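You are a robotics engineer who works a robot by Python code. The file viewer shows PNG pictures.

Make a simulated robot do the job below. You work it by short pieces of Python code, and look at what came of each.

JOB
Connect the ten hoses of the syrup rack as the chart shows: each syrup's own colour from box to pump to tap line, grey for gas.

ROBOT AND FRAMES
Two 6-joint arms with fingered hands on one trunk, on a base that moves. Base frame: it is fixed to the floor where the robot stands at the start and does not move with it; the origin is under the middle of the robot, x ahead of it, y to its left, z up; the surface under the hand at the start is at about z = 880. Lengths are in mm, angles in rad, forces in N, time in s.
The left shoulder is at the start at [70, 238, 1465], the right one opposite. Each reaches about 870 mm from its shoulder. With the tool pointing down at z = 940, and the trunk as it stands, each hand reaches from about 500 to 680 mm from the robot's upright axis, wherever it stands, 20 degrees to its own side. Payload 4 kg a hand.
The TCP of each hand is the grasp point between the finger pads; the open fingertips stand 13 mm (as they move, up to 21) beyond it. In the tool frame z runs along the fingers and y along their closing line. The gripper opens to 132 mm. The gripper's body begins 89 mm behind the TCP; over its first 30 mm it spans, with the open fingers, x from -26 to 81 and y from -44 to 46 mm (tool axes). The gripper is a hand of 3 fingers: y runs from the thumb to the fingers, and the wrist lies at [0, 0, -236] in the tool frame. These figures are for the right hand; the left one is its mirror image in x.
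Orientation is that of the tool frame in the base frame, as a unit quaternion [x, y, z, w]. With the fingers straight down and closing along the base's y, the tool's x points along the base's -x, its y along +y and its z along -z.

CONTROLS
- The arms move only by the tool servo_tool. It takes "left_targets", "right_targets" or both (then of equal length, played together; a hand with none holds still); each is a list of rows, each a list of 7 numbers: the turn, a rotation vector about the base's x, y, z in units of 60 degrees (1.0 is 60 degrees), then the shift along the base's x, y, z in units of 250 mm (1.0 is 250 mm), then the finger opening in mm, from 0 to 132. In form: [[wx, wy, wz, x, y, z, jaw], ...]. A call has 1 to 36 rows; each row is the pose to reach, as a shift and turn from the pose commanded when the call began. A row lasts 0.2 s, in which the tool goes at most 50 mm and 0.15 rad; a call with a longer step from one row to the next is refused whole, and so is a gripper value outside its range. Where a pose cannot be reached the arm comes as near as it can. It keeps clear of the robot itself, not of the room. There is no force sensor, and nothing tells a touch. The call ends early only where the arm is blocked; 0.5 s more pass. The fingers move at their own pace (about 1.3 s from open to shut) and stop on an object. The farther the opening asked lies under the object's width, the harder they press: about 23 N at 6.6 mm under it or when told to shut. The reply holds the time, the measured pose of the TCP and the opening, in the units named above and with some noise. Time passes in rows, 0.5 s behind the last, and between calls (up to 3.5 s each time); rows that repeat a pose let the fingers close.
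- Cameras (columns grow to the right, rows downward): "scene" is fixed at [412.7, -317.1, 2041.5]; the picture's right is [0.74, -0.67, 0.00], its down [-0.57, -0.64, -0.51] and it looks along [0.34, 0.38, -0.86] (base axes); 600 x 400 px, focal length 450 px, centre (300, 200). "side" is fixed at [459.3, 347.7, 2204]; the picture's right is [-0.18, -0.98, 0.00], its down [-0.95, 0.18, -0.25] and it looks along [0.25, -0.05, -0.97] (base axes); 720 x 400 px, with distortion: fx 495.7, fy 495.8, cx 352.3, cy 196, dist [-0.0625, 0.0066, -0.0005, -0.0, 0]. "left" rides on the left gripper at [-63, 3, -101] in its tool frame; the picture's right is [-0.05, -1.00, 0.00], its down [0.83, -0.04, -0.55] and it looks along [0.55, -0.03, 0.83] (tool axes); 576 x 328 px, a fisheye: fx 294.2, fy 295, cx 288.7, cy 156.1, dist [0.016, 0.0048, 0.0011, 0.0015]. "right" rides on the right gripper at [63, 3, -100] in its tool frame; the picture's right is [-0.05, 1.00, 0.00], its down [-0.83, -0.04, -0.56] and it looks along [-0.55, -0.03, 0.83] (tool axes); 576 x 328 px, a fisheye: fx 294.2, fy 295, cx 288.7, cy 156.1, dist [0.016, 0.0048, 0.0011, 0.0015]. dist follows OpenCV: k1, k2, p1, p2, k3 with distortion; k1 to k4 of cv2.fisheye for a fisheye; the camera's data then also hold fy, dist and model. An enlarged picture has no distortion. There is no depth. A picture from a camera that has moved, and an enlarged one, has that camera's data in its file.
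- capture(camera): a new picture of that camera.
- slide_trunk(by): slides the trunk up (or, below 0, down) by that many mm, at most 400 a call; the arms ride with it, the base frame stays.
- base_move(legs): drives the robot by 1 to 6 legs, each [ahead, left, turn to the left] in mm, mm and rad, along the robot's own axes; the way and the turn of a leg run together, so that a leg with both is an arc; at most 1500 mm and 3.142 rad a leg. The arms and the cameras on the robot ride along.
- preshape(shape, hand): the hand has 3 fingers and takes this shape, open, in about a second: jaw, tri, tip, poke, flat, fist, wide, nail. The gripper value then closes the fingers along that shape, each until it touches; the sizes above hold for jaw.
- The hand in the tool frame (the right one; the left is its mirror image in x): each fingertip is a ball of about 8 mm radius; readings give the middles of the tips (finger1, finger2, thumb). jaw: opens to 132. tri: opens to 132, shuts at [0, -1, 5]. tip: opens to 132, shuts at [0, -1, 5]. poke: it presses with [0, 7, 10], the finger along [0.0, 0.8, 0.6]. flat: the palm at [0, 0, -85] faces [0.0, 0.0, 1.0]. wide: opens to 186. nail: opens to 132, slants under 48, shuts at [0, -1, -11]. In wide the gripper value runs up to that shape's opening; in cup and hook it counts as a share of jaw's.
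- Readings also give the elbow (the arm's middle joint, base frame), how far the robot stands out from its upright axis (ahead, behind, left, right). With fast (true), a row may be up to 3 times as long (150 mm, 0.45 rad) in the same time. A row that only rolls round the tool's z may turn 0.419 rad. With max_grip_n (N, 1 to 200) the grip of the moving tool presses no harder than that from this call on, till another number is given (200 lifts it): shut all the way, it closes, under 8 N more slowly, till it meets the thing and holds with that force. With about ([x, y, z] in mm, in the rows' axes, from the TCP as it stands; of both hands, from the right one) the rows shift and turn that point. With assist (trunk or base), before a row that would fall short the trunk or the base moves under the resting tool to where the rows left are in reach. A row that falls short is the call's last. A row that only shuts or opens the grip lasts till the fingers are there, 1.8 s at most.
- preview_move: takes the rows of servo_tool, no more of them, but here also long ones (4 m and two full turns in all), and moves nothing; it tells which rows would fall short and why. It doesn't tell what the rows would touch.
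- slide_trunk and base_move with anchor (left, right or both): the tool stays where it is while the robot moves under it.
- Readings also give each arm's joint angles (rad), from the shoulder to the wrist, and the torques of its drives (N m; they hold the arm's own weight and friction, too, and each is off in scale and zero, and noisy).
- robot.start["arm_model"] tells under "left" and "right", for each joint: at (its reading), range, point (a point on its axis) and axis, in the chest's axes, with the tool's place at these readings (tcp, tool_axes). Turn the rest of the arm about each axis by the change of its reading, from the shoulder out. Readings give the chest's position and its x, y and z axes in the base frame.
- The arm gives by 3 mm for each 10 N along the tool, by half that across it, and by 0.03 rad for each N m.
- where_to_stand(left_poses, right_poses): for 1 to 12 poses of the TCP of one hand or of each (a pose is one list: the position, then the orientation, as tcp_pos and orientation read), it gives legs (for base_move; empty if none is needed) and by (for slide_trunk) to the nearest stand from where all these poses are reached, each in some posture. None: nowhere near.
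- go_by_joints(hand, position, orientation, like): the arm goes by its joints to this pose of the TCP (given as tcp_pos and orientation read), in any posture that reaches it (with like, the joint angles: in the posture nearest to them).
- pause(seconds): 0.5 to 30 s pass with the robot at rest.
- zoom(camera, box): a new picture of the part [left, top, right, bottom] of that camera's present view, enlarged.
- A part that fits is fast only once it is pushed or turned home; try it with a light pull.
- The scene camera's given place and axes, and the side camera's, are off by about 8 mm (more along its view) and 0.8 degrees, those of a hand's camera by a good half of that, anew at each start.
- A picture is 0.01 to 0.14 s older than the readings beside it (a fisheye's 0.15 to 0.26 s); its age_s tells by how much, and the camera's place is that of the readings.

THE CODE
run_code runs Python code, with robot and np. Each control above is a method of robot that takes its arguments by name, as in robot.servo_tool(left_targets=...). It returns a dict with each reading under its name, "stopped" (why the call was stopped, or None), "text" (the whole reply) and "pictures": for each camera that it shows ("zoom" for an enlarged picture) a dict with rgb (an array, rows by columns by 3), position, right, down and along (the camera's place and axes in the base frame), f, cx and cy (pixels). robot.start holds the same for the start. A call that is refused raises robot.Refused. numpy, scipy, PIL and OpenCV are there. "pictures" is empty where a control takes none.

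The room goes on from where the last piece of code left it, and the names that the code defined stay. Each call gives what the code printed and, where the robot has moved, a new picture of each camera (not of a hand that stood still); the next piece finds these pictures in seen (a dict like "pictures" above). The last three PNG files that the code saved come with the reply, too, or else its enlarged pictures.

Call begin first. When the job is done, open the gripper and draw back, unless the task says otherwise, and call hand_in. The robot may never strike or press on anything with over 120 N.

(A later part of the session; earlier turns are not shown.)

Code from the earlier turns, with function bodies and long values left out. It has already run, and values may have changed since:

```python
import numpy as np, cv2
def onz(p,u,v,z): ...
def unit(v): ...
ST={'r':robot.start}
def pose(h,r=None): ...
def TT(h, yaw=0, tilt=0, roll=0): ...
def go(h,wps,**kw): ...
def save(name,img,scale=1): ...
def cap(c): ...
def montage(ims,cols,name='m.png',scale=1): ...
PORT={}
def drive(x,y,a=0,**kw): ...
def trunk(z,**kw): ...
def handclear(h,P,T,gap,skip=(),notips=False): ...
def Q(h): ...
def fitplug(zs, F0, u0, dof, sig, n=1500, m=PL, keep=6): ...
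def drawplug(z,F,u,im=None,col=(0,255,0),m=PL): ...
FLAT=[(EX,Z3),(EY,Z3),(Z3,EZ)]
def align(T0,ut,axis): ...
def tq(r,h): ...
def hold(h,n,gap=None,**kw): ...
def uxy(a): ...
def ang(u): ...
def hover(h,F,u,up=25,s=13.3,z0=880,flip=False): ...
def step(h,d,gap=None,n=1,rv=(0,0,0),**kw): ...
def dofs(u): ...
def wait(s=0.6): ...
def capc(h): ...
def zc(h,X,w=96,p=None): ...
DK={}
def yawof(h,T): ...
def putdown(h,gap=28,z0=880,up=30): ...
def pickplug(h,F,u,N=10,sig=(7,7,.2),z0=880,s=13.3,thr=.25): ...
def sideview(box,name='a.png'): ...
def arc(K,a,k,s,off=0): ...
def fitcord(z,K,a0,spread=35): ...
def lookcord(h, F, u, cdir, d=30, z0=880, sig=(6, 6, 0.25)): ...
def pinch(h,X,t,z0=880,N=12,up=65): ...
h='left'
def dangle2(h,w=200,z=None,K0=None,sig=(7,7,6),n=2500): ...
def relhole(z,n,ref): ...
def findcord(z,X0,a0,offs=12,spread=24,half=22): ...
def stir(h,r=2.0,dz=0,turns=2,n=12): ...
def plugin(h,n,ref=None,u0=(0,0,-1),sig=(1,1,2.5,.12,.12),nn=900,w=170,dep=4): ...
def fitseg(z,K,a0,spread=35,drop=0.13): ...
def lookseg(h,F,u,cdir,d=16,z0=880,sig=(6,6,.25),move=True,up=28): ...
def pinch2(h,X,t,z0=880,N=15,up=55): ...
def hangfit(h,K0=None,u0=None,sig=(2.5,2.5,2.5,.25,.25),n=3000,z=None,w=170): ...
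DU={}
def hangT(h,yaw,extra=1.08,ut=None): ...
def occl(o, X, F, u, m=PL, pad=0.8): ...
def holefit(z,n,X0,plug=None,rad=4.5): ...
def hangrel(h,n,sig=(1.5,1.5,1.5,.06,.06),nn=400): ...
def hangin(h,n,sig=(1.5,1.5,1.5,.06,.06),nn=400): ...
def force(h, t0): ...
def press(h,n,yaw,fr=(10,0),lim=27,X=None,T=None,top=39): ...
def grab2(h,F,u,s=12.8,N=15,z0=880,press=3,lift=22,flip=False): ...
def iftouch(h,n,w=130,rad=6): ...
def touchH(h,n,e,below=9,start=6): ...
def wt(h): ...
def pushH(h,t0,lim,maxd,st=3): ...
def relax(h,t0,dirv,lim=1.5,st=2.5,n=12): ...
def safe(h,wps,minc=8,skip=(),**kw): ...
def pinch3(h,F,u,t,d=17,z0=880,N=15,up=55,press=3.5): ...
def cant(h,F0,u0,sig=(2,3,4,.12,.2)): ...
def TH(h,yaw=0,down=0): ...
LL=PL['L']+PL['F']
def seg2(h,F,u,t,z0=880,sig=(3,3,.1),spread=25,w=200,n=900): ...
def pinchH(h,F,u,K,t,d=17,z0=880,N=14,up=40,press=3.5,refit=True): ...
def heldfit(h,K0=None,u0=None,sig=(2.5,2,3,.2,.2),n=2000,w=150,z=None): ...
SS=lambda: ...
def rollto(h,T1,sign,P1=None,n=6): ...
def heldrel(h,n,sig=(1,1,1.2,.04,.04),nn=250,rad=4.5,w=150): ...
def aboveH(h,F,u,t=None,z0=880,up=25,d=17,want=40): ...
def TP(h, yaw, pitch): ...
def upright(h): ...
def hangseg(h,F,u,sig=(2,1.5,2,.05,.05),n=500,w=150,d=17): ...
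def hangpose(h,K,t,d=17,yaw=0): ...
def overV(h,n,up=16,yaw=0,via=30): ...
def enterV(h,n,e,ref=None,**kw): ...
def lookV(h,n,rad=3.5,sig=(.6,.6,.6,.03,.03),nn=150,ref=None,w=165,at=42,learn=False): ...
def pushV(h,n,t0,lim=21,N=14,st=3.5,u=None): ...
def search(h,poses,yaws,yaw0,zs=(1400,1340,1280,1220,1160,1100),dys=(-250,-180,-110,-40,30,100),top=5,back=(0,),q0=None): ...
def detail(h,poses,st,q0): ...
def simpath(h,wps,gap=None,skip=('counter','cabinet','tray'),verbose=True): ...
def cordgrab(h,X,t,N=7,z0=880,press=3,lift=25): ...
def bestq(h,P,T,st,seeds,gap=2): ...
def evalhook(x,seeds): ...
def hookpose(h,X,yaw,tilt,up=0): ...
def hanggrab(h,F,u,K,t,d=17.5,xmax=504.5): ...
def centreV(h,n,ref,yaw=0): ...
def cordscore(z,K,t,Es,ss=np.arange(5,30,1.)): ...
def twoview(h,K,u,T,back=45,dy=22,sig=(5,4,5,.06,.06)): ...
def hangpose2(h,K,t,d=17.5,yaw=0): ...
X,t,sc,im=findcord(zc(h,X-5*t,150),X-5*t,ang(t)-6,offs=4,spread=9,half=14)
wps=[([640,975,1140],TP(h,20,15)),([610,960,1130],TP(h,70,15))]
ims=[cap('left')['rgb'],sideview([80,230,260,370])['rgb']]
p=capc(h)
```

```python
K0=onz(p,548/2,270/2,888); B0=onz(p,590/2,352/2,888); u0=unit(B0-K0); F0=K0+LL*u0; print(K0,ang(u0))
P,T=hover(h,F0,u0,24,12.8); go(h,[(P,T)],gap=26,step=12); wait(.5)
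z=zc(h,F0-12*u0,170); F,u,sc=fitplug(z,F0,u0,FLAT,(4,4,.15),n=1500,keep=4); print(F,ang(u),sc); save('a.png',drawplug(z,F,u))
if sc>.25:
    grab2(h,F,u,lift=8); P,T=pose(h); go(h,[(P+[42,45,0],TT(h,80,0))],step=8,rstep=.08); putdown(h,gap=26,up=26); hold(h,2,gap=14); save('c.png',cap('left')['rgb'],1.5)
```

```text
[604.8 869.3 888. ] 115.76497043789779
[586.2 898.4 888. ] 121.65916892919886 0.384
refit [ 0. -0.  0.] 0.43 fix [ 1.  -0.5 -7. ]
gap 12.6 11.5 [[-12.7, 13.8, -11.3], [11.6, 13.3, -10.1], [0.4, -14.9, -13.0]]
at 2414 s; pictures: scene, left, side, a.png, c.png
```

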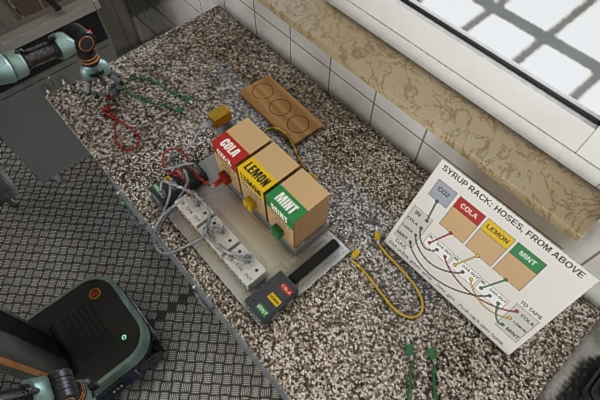

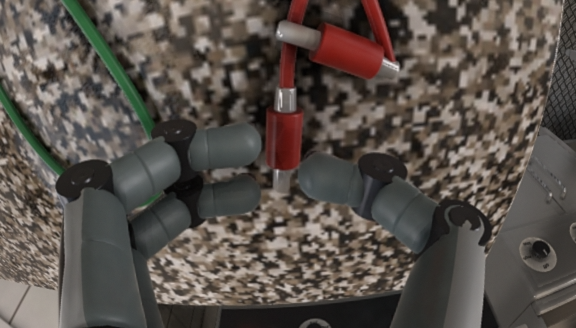

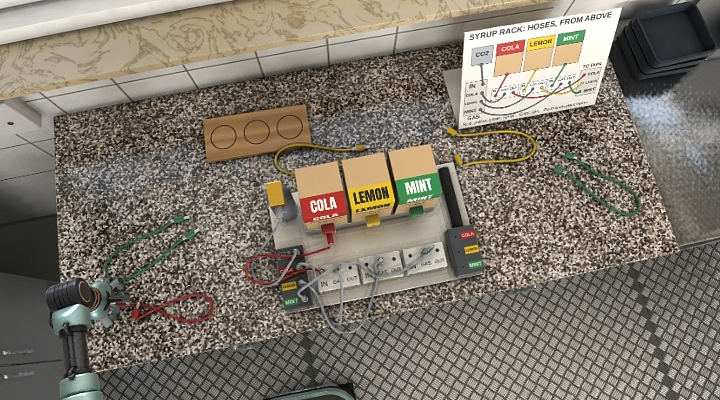

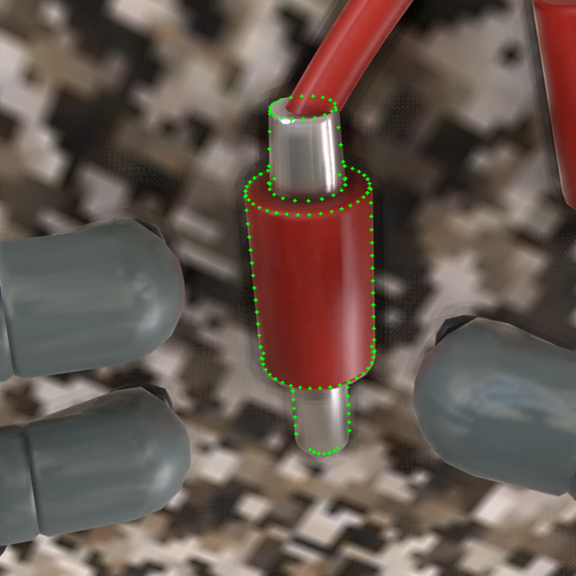

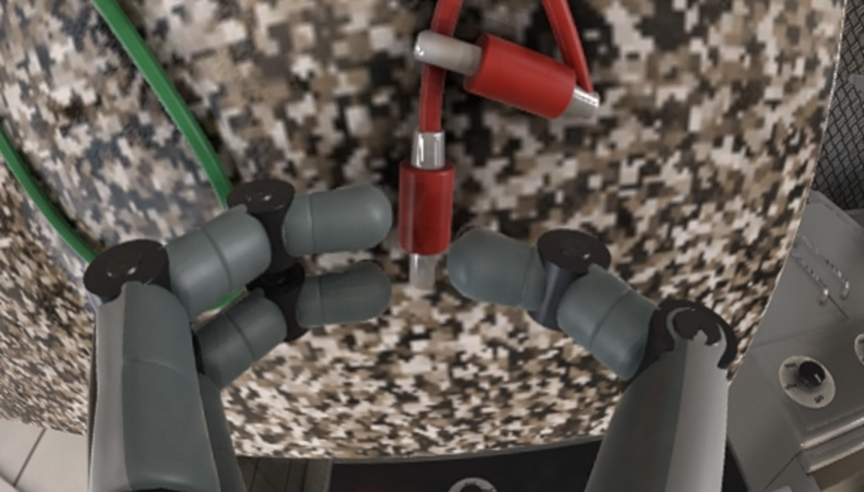

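```python
p=capc(h); K0=onz(p,430/1.5,133/1.5,888); B0=onz(p,424/1.5,252/1.5,888); u0=unit(B0-K0); F0=K0+LL*u0
hold(h,2,gap=26); wait(.5); z=zc(h,F0-12*u0,170); F,u,sc=fitplug(z,F0,u0,FLAT,(4,4,.15),n=1000,keep=4); print(F,ang(u),sc)
grab2(h,F,u,lift=30); P,T=pose(h); ims=[]
go(h,[(P+[10,-25,35],TT(h,70,0))],step=8,rstep=.08); ims.append(sideview([80,230,260,370])['rgb'])
go(h,[([672,835,935],TT(h,55,0))],step=8,rstep=.08); drive(60,500,0); ims.append(sideview([80,230,260,370])['rgb']); ims.append(cap('left')['rgb']); montage(ims,2,'a.png'); print(pose(h)[0])
```

```text
[636.4 946.  888. ] 79.76154339175058 0.355
refit [1.4 1.1 0. ] 0.28 fix [-0.3  1.1 -8.2]
gap 12.4 12.0 [[-12.0, 13.1, -12.1], [11.6, 11.8, -12.6], [0.0, -15.0, -13.3]]
base [64.4, 499.2, -0.002] None
[701.6 749.4 935.6]
at 2428 s; pictures: scene, right, left, side, a.png
```

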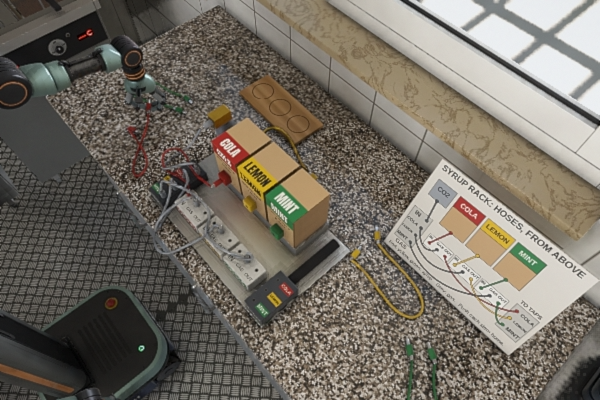

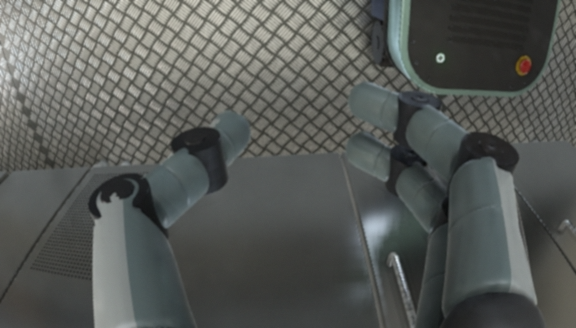

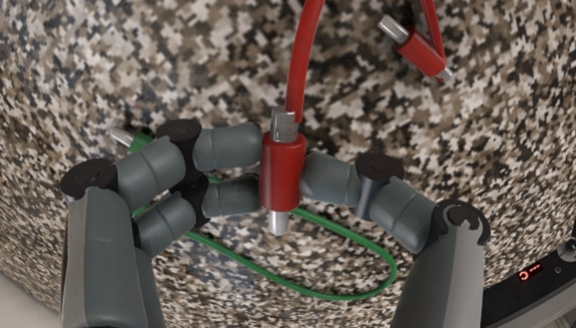

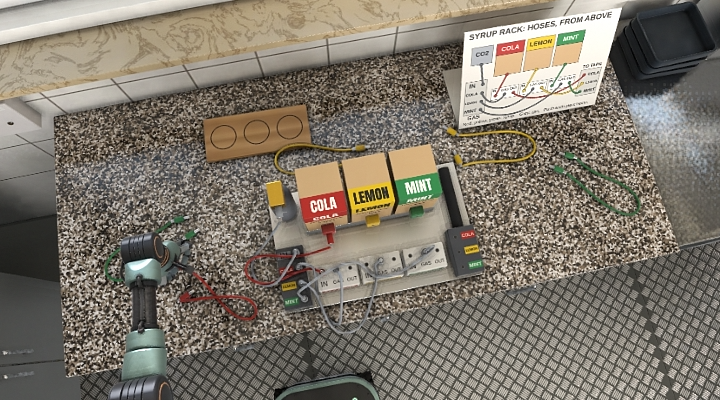

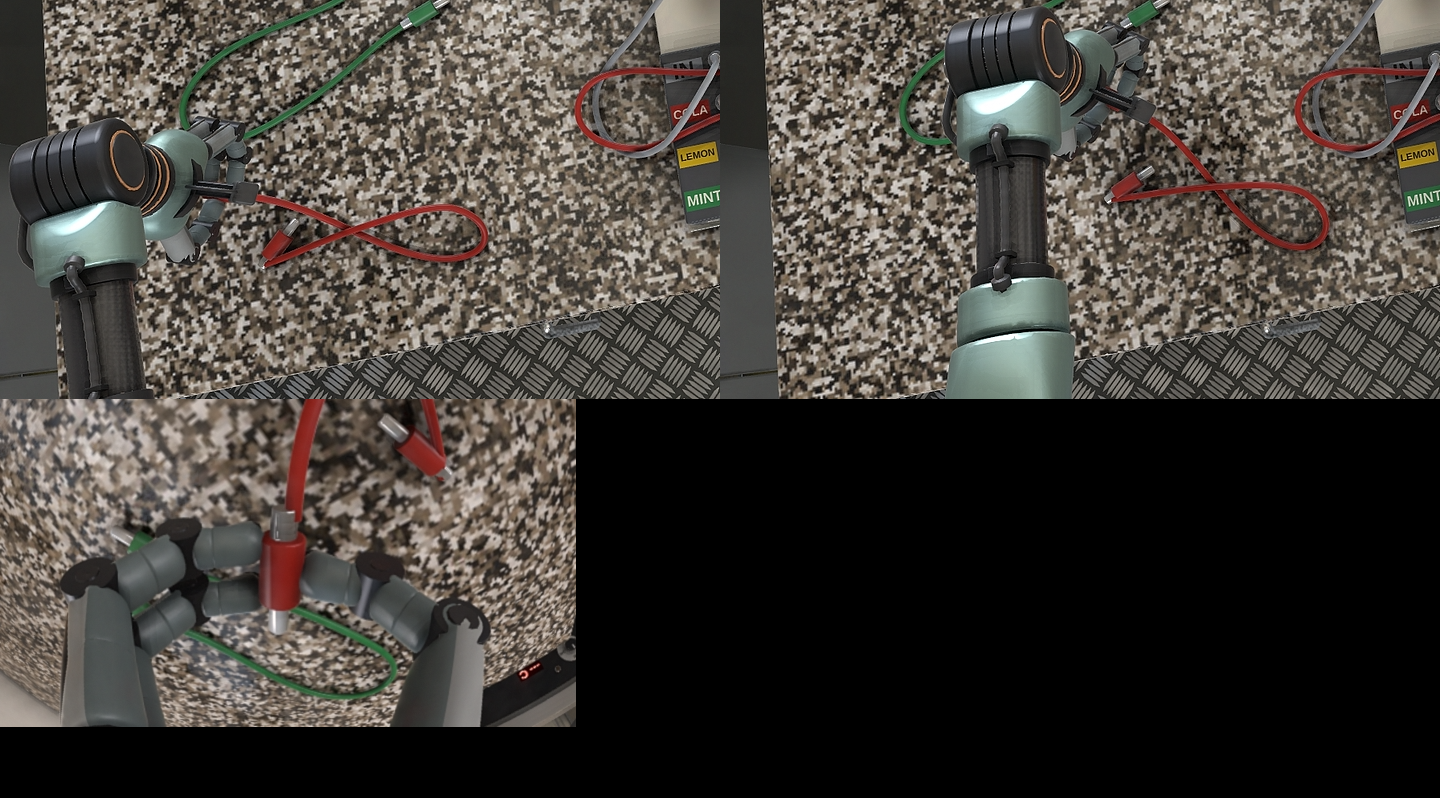

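```python
P,T=pose(h); go(h,[(P+[-4,-6,-35],TT(h,48,0)),(P+[4,3,-50],TT(h,48,0))],step=8); putdown(h,gap=26,up=26); hold(h,2,gap=14)
P,T=pose(h); u0=uxy(48); F0=P+12.8*u0; F0[2]=888
drive(130,440,0,anchor='left'); X=F0-(LL+17)*u0; P,T=hover(h,X,u0,25,0); go(h,[(P,T)],step=12)
F,u,K,t,sc,im=seg2(h,F0,u0,-u0,sig=(4,4,.12),n=2000); save('a.png',im)
```

```text
PREVIEW: left hand would fall short: row 2 (row 2: the arm is stretched; short by 21.0 mm and 0.0 rad; the last pose is in reach with the trunk moved by -50.0 mm; with assist the robot looks for a place from which the rows are in reach)
Traceback (most recent call last):
  File "code316", line 1, in <module>
    P,T=pose(h); go(h,[(P+[-4,-6,-35],TT(h,48,0)),(P+[4,3,-50],TT(h,48,0))],step=8); putdown(h,gap=26,up=26); hold(h,2,gap=14)
                 ~~^^^^^^^^^^^^^^^^^^^^^^^^^^^^^^^^^^^^^^^^^^^^^^^^^^^^^^^^^^^^^^^^
RuntimeError: preview fails
at 2428 s; pictures: scene, side
```

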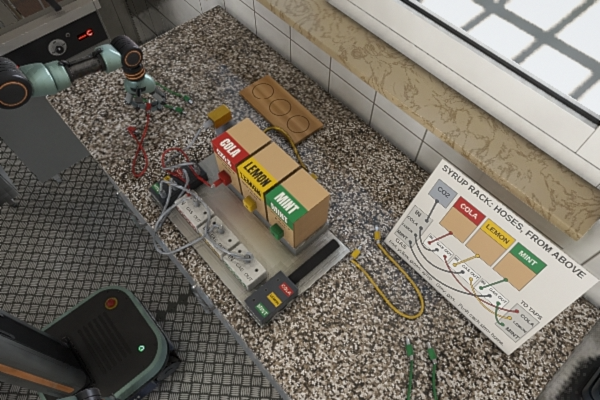

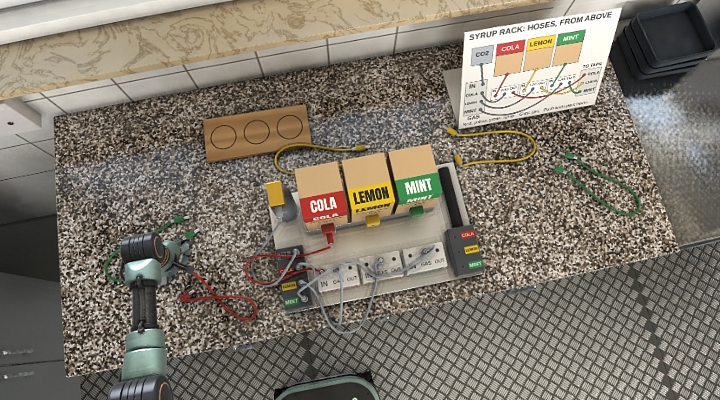

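```python
drive(150,440,0,anchor='left'); trunk(1400,anchor='left')
P,T=pose(h); go(h,[(P+[-4,-6,-35],TT(h,48,0)),(P+[4,3,-50],TT(h,48,0))],step=8); putdown(h,gap=26,up=26); hold(h,2,gap=14)
P,T=pose(h); u0=uxy(48); F0=P+12.8*u0; F0[2]=888
X=F0-(LL+17)*u0; P,T=hover(h,X,u0,25,0); go(h,[(P,T)],step=12)
F,u,K,t,sc,im=seg2(h,F0,u0,-u0,sig=(4,4,.12),n=2000); save('a.png',im)
```

```text
base [144.0, 441.6, -0.002] None
seg2: F [711.4 759.8 889.8] 47 uz 0.08 0.404 K [687.3 733.2 887.1] cord -137 0.48
at 2441 s; pictures: scene, right, left, side, a.png
```

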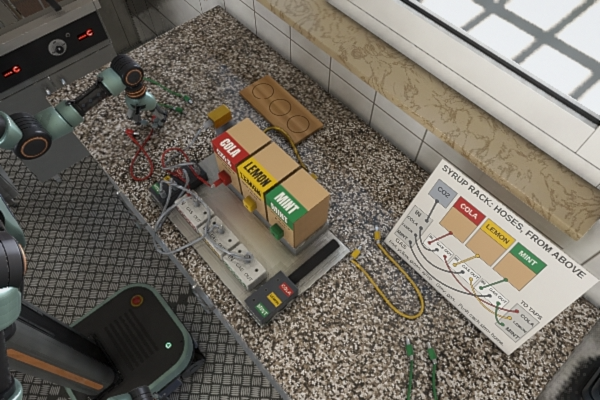

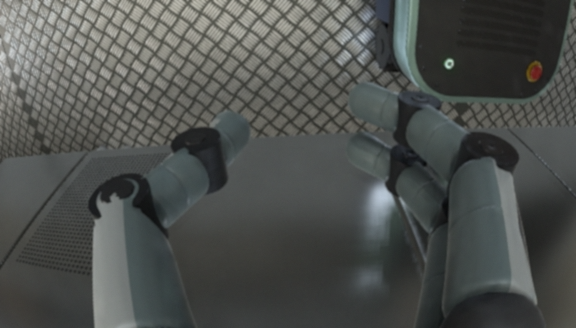

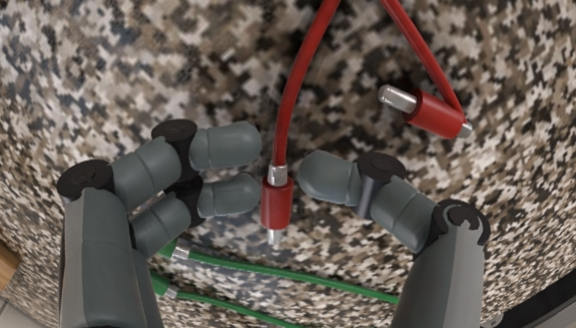

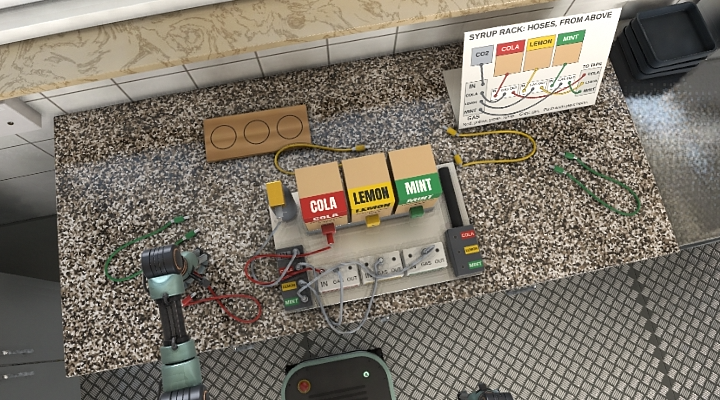

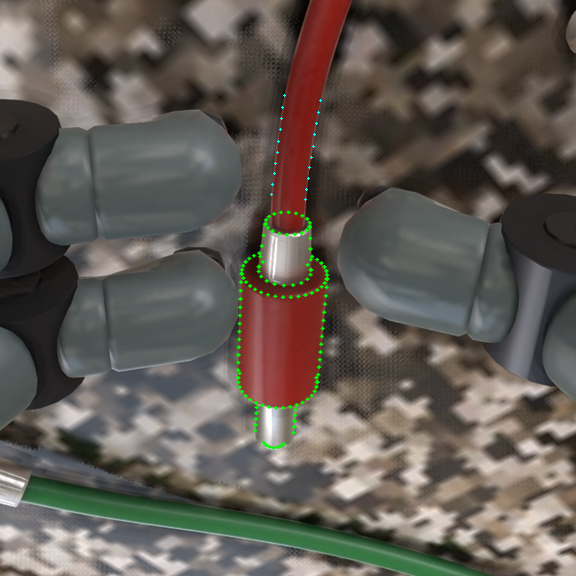

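```python
def liftH(h,y,by,x0=None,yaw1=70):
    P,T=pose(h); x0=P[0] if x0 is None else x0
    trunk(1490); wps=[([x0,(P[1]+y)/2,1050],TP(h,yaw1,20)),([x0-10,y,1140],TP(h,90,50))]
    simpath(h,wps); safe(h,wps,step=25); a=cap('left')['rgb']
    drive(0,by,0,anchor='left')
    wps=[([660,y,1330],TP(h,90,70)),([600,y,1540],TP(h,90,88))]
    simpath(h,wps); safe(h,wps,step=25); b=cap('left')['rgb']; return [a,b]
pinchH(h,F,u,K,t); a=cap('left')['rgb']
ims=liftH(h,760,470); montage([a]+ims,2,'c.png')
```

```text
seg2: F [712.5 760.1 888.1] 47 uz 0.09 0.429 K [688.4 733.6 885. ] cord -137 0.46
fix [-0.3 -0.9 -7.6]
[[-12.1, 3.6, -10.8], [12.4, 4.8, -10.5], [-0.3, -9.9, -12.6]]
simpath margin 0.24 jump 0.09 clear (196.7, 'co2', [-12.0, 45.0, -38.0]) end [-0.2, 0.54, 0.0, 2.19, 0.28, -1.08, 0.35]
base [-0.1, 467.1, -0.004] None
simpath margin 0.18 jump 0.04 clear (272.2, 'co2', [-12.0, 8.0, 4.0]) end [0.58, 0.48, 0.0, 2.33, 0.28, -1.33, 0.34]
at 2464 s; pictures: scene, right, left, side, c.png
```

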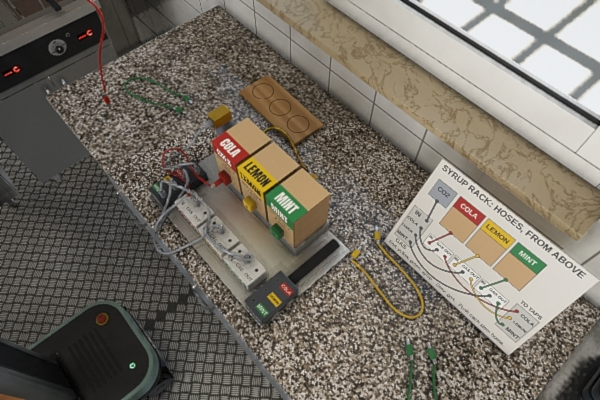

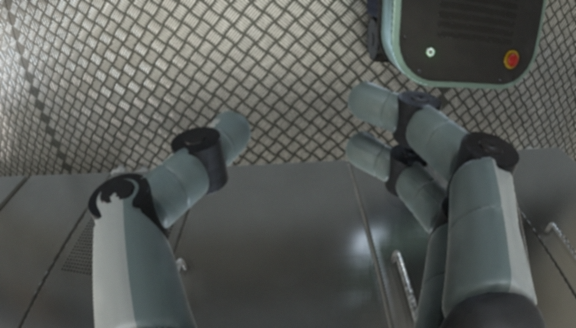

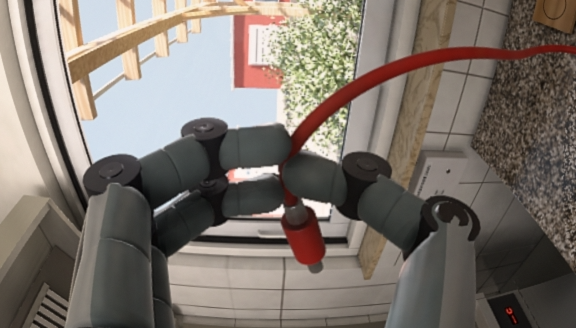

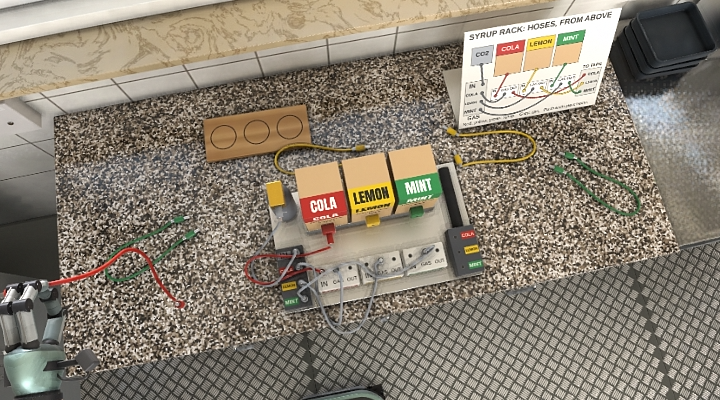

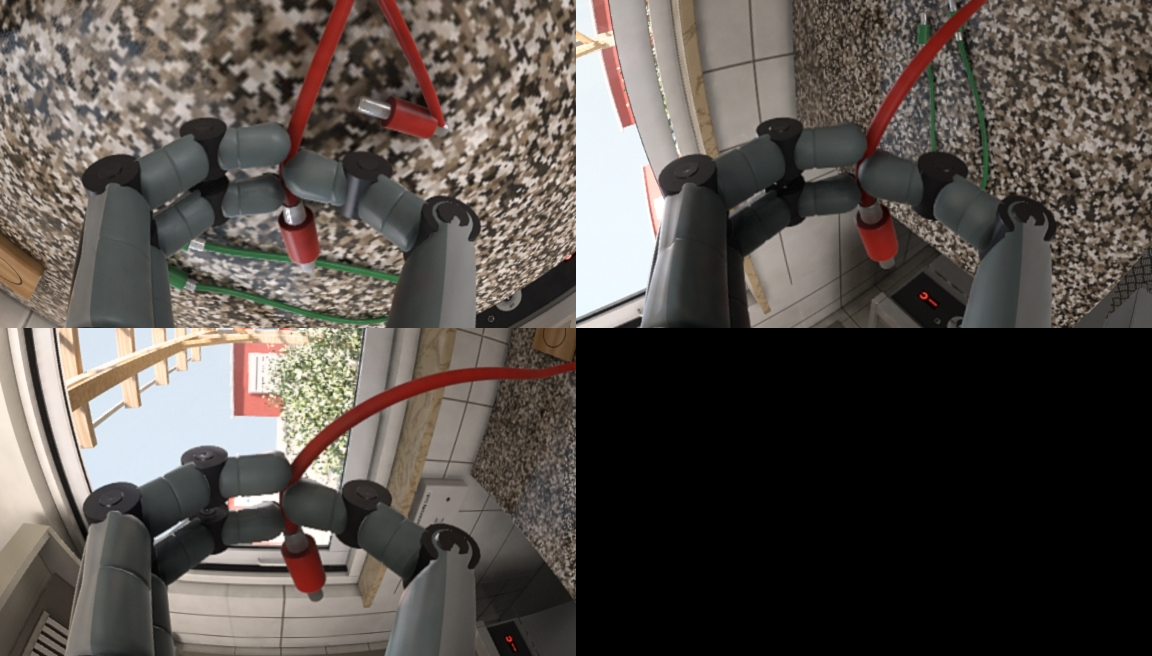

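```python
go(h,rollto(h,TH(h),-1,[600,760,1560],n=4),step=30); wait(1)
tip,uu,s,im,z=heldfit(h,[17,-5,-11],[1,-.15,0]); save('a.png',im)
drive(-200,400,0); drive(-235,-90,0); trunk(1160); P,T=pose(h); go(h,[([P[0],205,1110],TH(h))],step=25); wait(1.5)
drive(-60,-90,0); hold(h,4,gap=0,max_grip_n=23); wait(1); print(pose(h)[0]); z=sideview([280,210,500,370],'b.png')
```

```text
hang K [17.6 -5.8 -8.4] u tool [0.975, -0.217, 0.04] tip [ 591.1  746.9 1490. ] lean [  2.2 -12.2] 0.395
base [-203.4, 400.9, -0.007] None
base [-232.3, -83.2, -0.001] None
base [-62.9, -91.2, 0.004] None
[ 532.5  201.3 1109.8]
at 2519 s; pictures: scene, right, left, side, a.png, b.png
```

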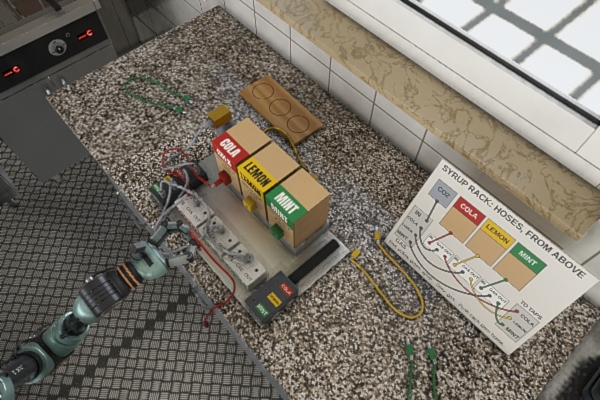

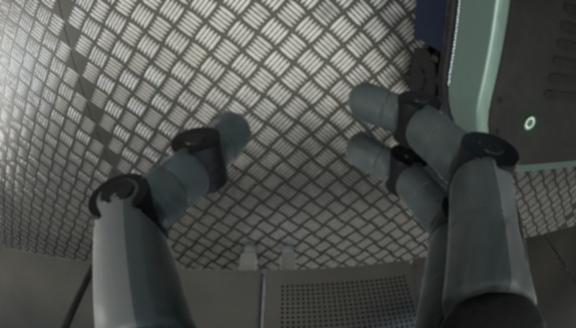

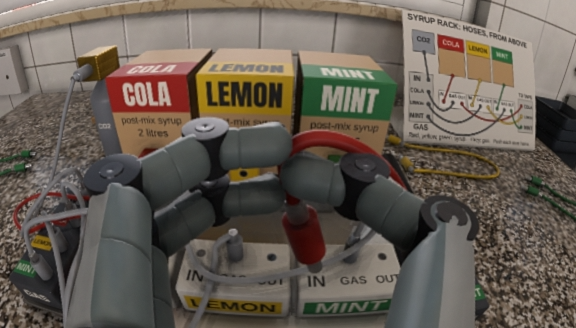

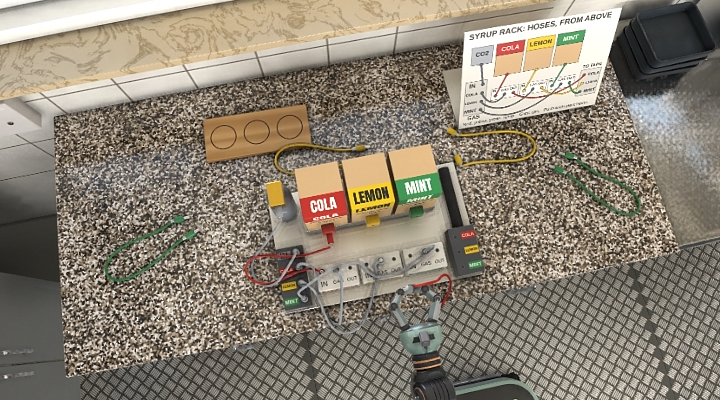

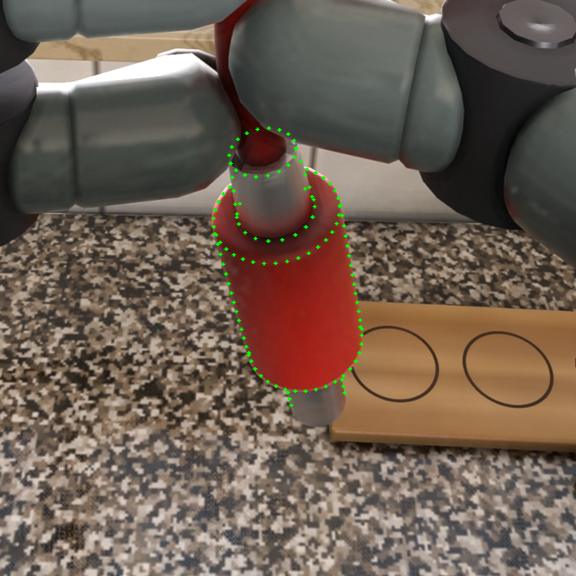

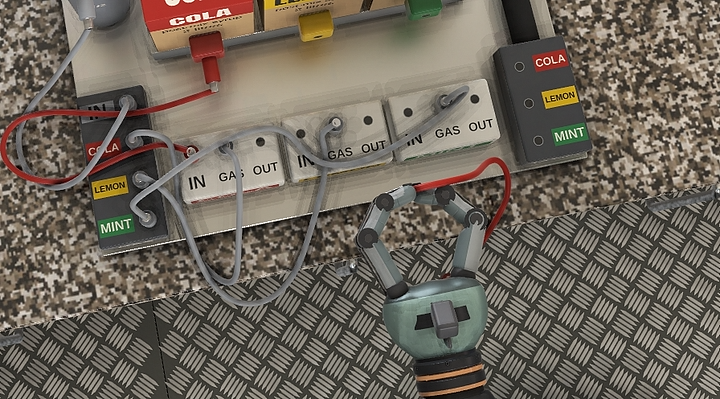

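```python
tip,uu,s,im,z=heldfit(h,sig=(2,2,2,.2,.2)); n='cO'
T=align(TH(h,40),DU[h],np.array([0,0,-1.])); P=PORT[n]-T@(DK[h]+52*DU[h])
for bx,by in ((-25,-90),(0,-130),(-25,-170),(30,-170)):
    out=[bestq(h,P+[0,0,dz],T,[bx,by,0,1160],[Q(h)]) for dz in (80,-25)]; print(bx,by,[None if o is None else (round(float(o[1]),2),o[2][:2],np.round(o[3],2).tolist()) for o in out])
print(handclear(h,P-[0,0,22],T,2,('pumps',)))
```

```text
hang K [17.1 -6.6 -8.3] u tool [0.956, -0.293, -0.005] tip [ 524.7  180.1 1040.7] lean [ -0.3 -16.8] 0.388
-25 -90 [(0.25, (86.8, 'boxes'), [0.41, 0.13, 0.0, 1.96, -0.77, -1.04, 1.88]), (0.23, (18.1, 'pumps'), [0.23, 0.11, 0.0, 1.82, -0.97, -0.85, 2.17])]
0 -130 [(0.46, (86.8, 'boxes'), [0.33, 0.34, 0.0, 2.03, -0.62, -1.11, 1.96]), (0.4, (18.1, 'pumps'), [0.16, 0.28, 0.0, 1.9, -0.84, -0.9, 2.23])]
-25 -170 [(0.58, (86.8, 'boxes'), [0.39, 0.46, 0.0, 1.9, -0.54, -1.05, 2.04]), (0.51, (18.1, 'pumps'), [0.23, 0.39, 0.0, 1.77, -0.78, -0.86, 2.29])]
30 -170 [(0.41, (86.8, 'boxes'), [0.22, 0.63, 0.0, 2.11, -0.47, -1.18, 2.15]), (0.54, (18.1, 'pumps'), [0.05, 0.5, 0.0, 1.97, -0.73, -0.96, 2.36])]
(42.3, 'counter', [45.0, 0.0, -150.0])
at 2519 s; pictures: 3141_zoom.png
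```

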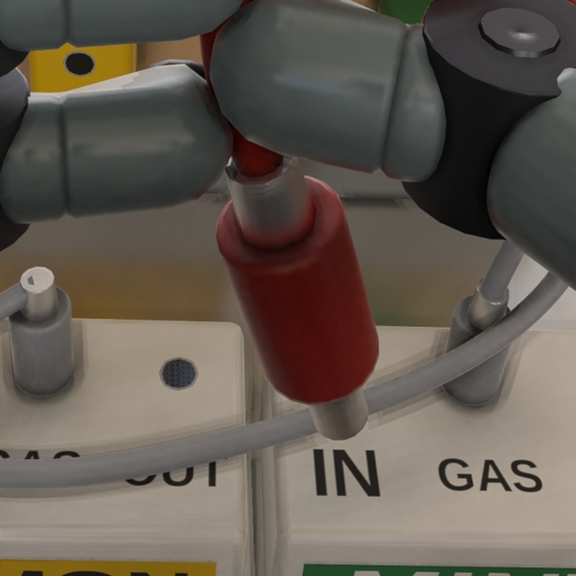

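```python
drive(-20,-90,0,anchor='left')
T=align(TH(h,28),DU[h],np.array([0,0,-1.])); P=PORT[n]-T@(DK[h]+52*DU[h])
wps=[(P+[-45,-30,100],T),(P+[-8,-6,75],T),(P+[0,0,45],T)]; simpath(h,wps); go(h,wps,step=12); wait(1); z=sideview([280,210,500,370],'a.png'); save('c.png',cap('left')['rgb'],2)
```

```text
base [-19.0, -85.8, 0.004] None
simpath margin 0.04 jump 0.08 clear (87.0, 'boxes', [-0.0, -8.0, 4.0]) end [0.25, 0.31, 0.0, 2.02, -0.5, -0.9, 1.92]
at 2526 s; pictures: scene, right, left, side, a.png, c.png
```

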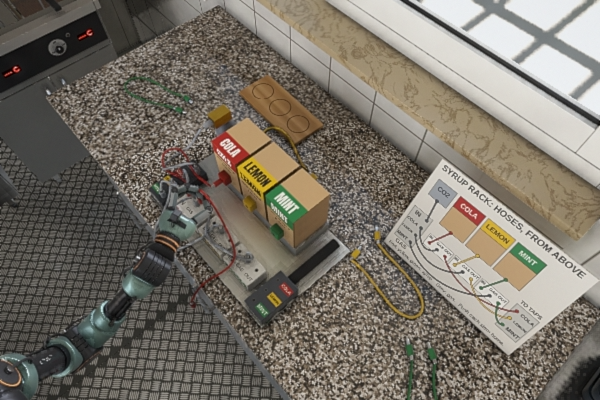

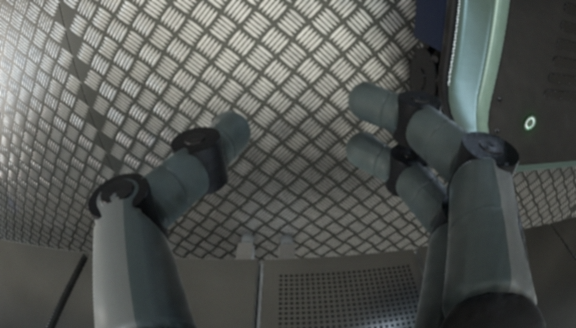

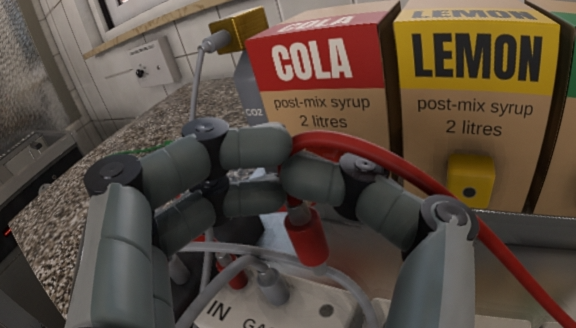

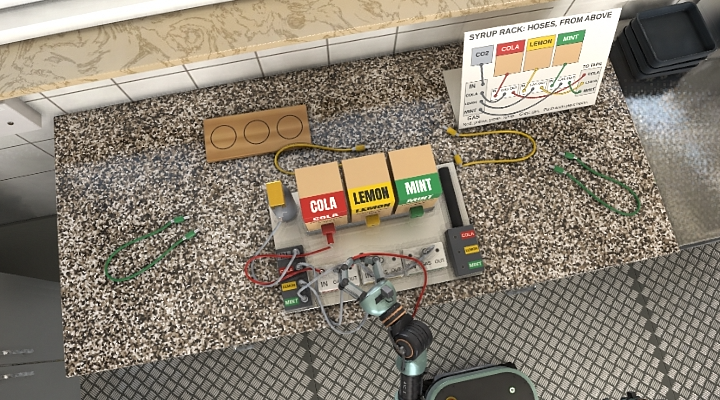

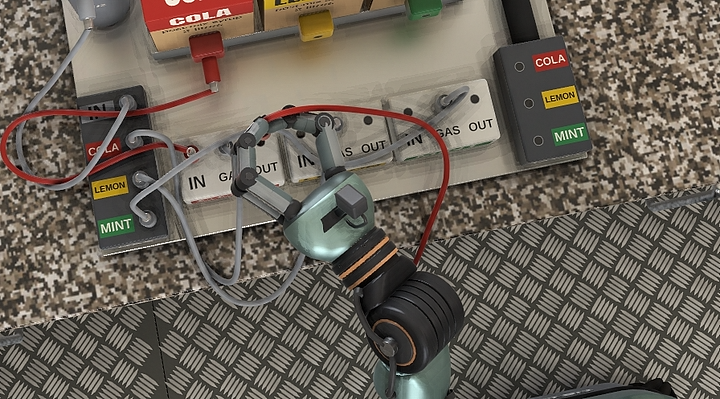

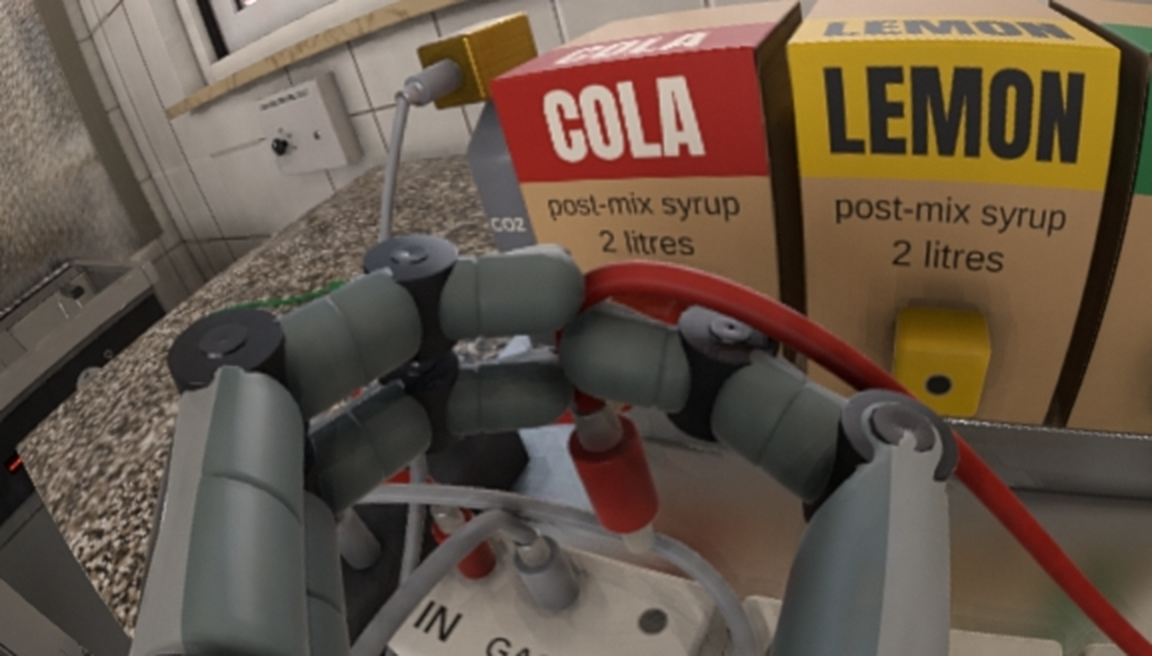

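```python
go(h,[(P+[-12,0,38],T),(P+[-12,0,14],T),(P+[0,0,12],T)],step=6); wait(1)
e,w,u,s,im0=lookV(h,n,rad=6,sig=(1,1,1,.05,.05),nn=400); save('a.png',im0); save('c.png',cap('left')['rgb'],2)
```

```text
hang K [17.3 -7.6 -9. ] u tool [0.931, -0.36, -0.056] tip [610.  315.2 944.6] lean [-0.5 -4.7] 0.382
   hole-tip [  2.2   4.3 -13.2] if touching [-4.6 -1.   0. ] ring 0.4 seen 0.73 dX [-0.6 -1.5  0. ]
at 2532 s; pictures: scene, left, side, a.png, c.png
```

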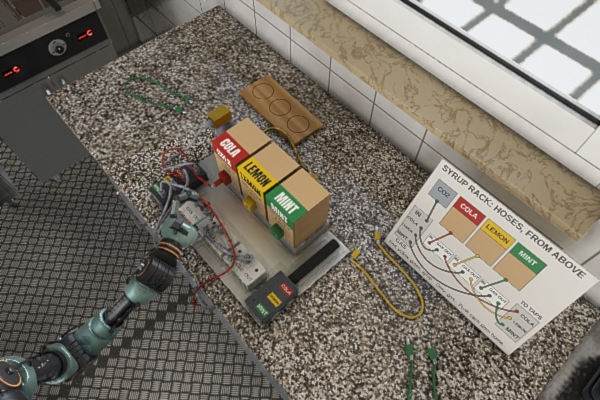

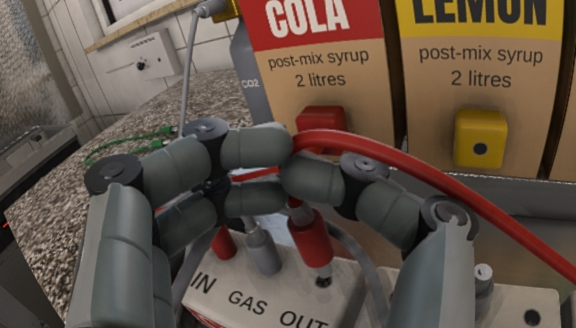

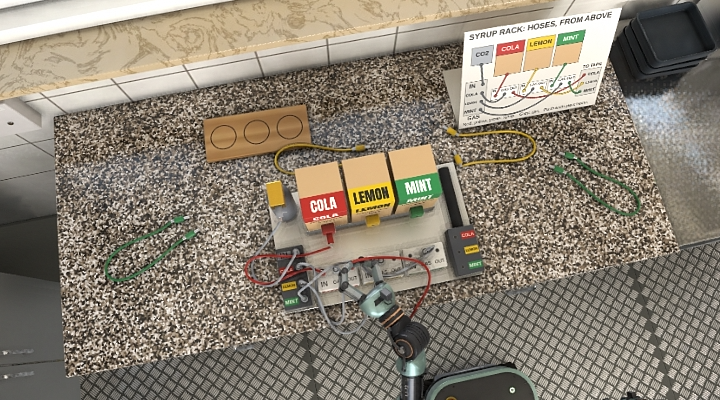

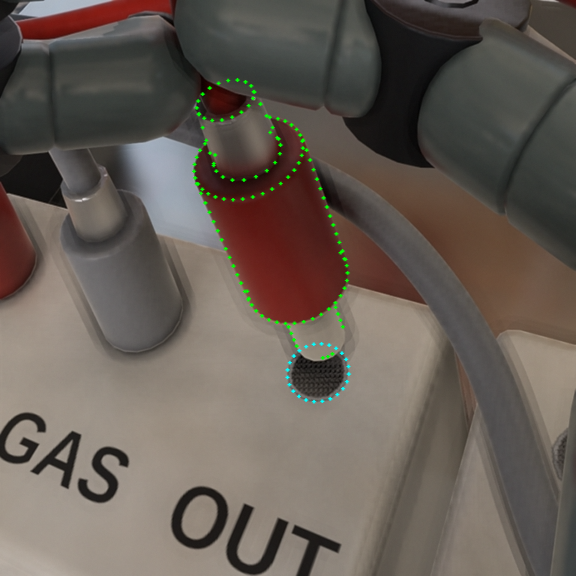

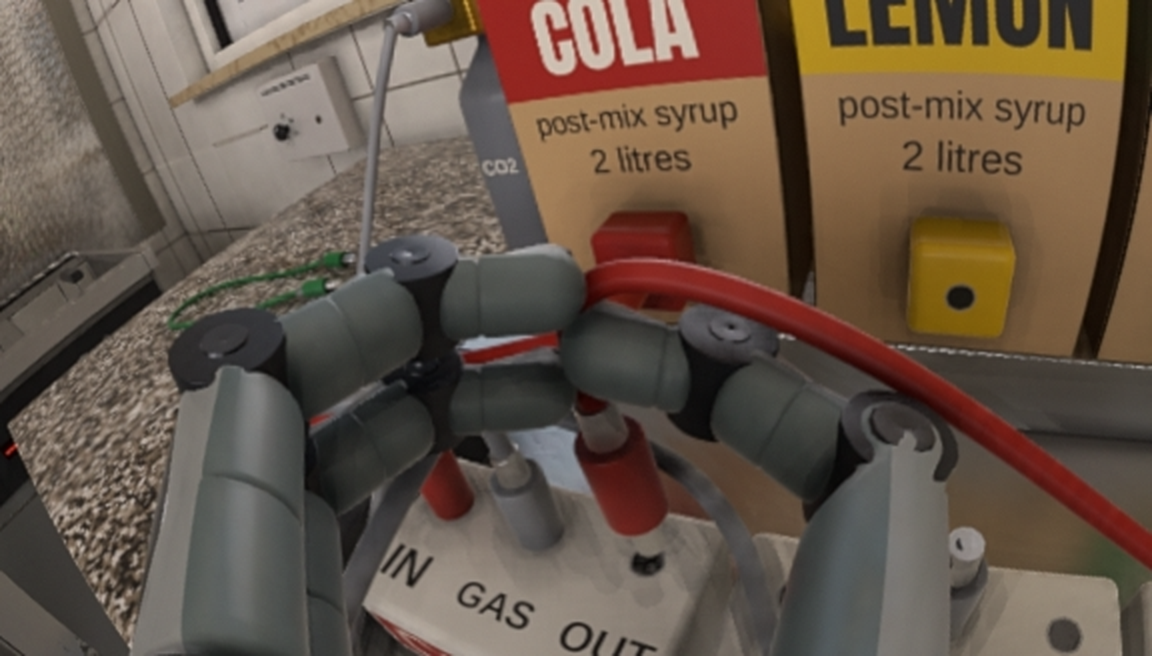

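```python
upright(h); step(h,[e[0],e[1],0],n=2); wait(1)
e,w,u,s,im0=lookV(h,n,rad=5,sig=(1,1,1,.05,.05),nn=400)
step(h,e+[0,0,4.5],n=3); wait(.5)
e,w,u,s,im=lookV(h,n,rad=3); montage([im0,im],2,'a.png')
```

```text
hang K [16.9 -8.  -9.4] u tool [0.924, -0.371, -0.088] tip [610.9 317.8 943.1] lean [-1.7 -1.4] 0.449
   hole-tip [  1.5   2.1 -11.7] if touching [-4.7 -3.4  0. ] ring 0.41 seen 0.82 dX [-0.4 -1.2  0. ]
hang K [16.9 -8.  -9.4] u tool [0.923, -0.377, -0.075] tip [612.1 321.5 938.1] lean [-0.9 -1.2] 0.471
   hole-tip [ 0.6 -0.5 -6.7] if touching [-3.1 -3.7  0. ] ring 0.41 seen 0.72 dX [-0. -0.  0.]
at 2538 s; pictures: scene, left, side, a.png
```

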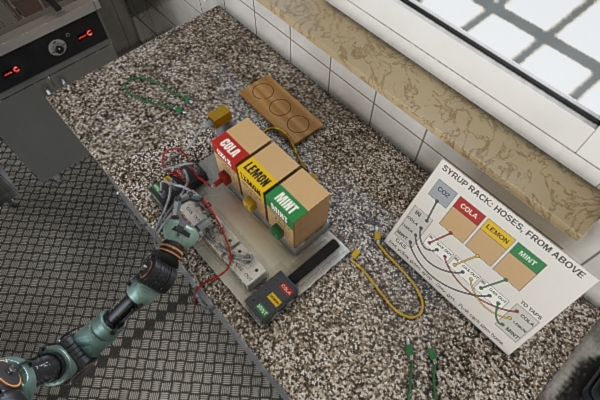

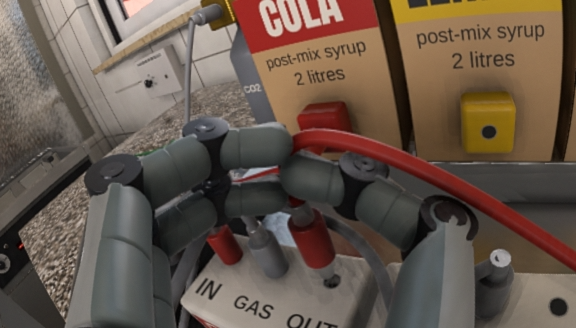

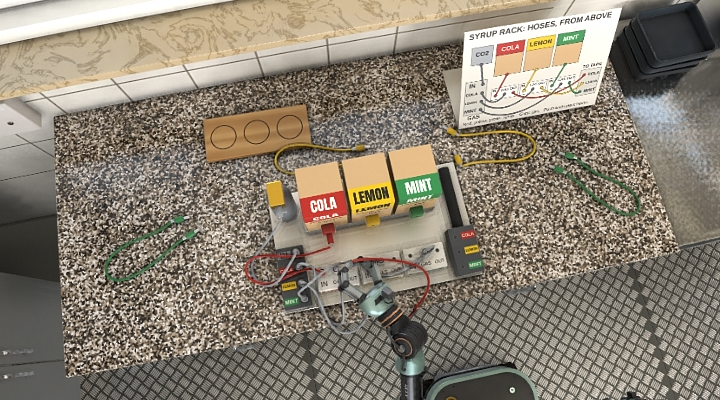

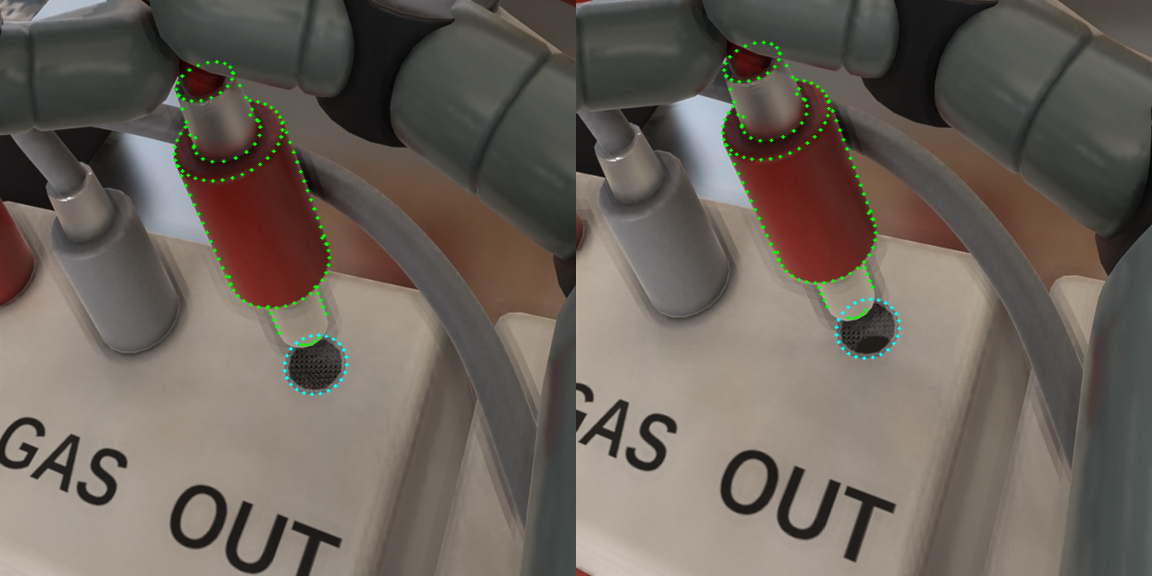

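```python
step(h,[e[0],e[1]-.3,-3.5],n=3); e,w,u,s,im0=lookV(h,n,rad=2); t0=tq(ST['r'],h); step(h,[e[0]*.7,e[1]*.7,-2.5],n=3)
ims,d,res=pushV(h,n,t0,u=u,lim=20); montage([im0[60:540,120:460]]+ims[-5:],3,'a.png',.8)
```

```text
hang K [16.8 -8.  -9.6] u tool [0.927, -0.365, -0.088] tip [612.2 319.2 936.2] lean [-1.9 -0.9] 0.449
   hole-tip [ 1.2  1.3 -4.8] if touching [-1.5 -1.1  0. ] ring 0.37 seen 0.58 dX [ 0.6 -0.6  0. ]
   depth 1.7 force [1.2 0.  0.4] lean [-1.3  0.7] K [16.6 -7.8 -9.8] 0.502
   depth 3.3 force [ 1.7 -0.4  2. ] lean [-0.5  0.3] K [ 16.2  -7.5 -10. ] 0.483
   depth 5.2 force [1.9 0.2 4. ] lean [ 0.6 -0.1] K [15.7 -7.2 -9.9] 0.445
   depth 8.8 force [-1.2 -0.5  3.3] lean [-0.4 -1.1] K [ 15.9  -7.3 -10.1] 0.451
   depth 9.2 force [1.6 0.1 5.9] lean [ 0.7 -0.3] K [15.5 -7.1 -9.7] 0.418
   depth 10.7 force [ 1.3 -0.2  8.9] lean [-0.2  1.8] K [15.  -6.8 -9.5] 0.431
   depth 11.4 force [ 3.   1.  11.8] lean [0.5 1.3] K [14.4 -6.7 -9.3] 0.423
   depth 14.2 force [ 0.8 -0.7 11.5] lean [0.3 0.7] K [14.2 -6.6 -9.5] 0.417
   depth 14.7 force [-0.4 -1.4 14.2] lean [0.3 0.9] K [13.8 -6.5 -9.4] 0.395
   depth 16.7 force [ 1.8 -0.3 19.3] lean [0.7 0.6] K [13.  -6.1 -8.9] 0.356
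   depth 14.8 force [-0.1 -1.7 23. ] lean [-0.3  0.4] K [12.4 -6.  -8.7] 0.346
full force
at 2557 s; pictures: scene, left, side, a.png
```

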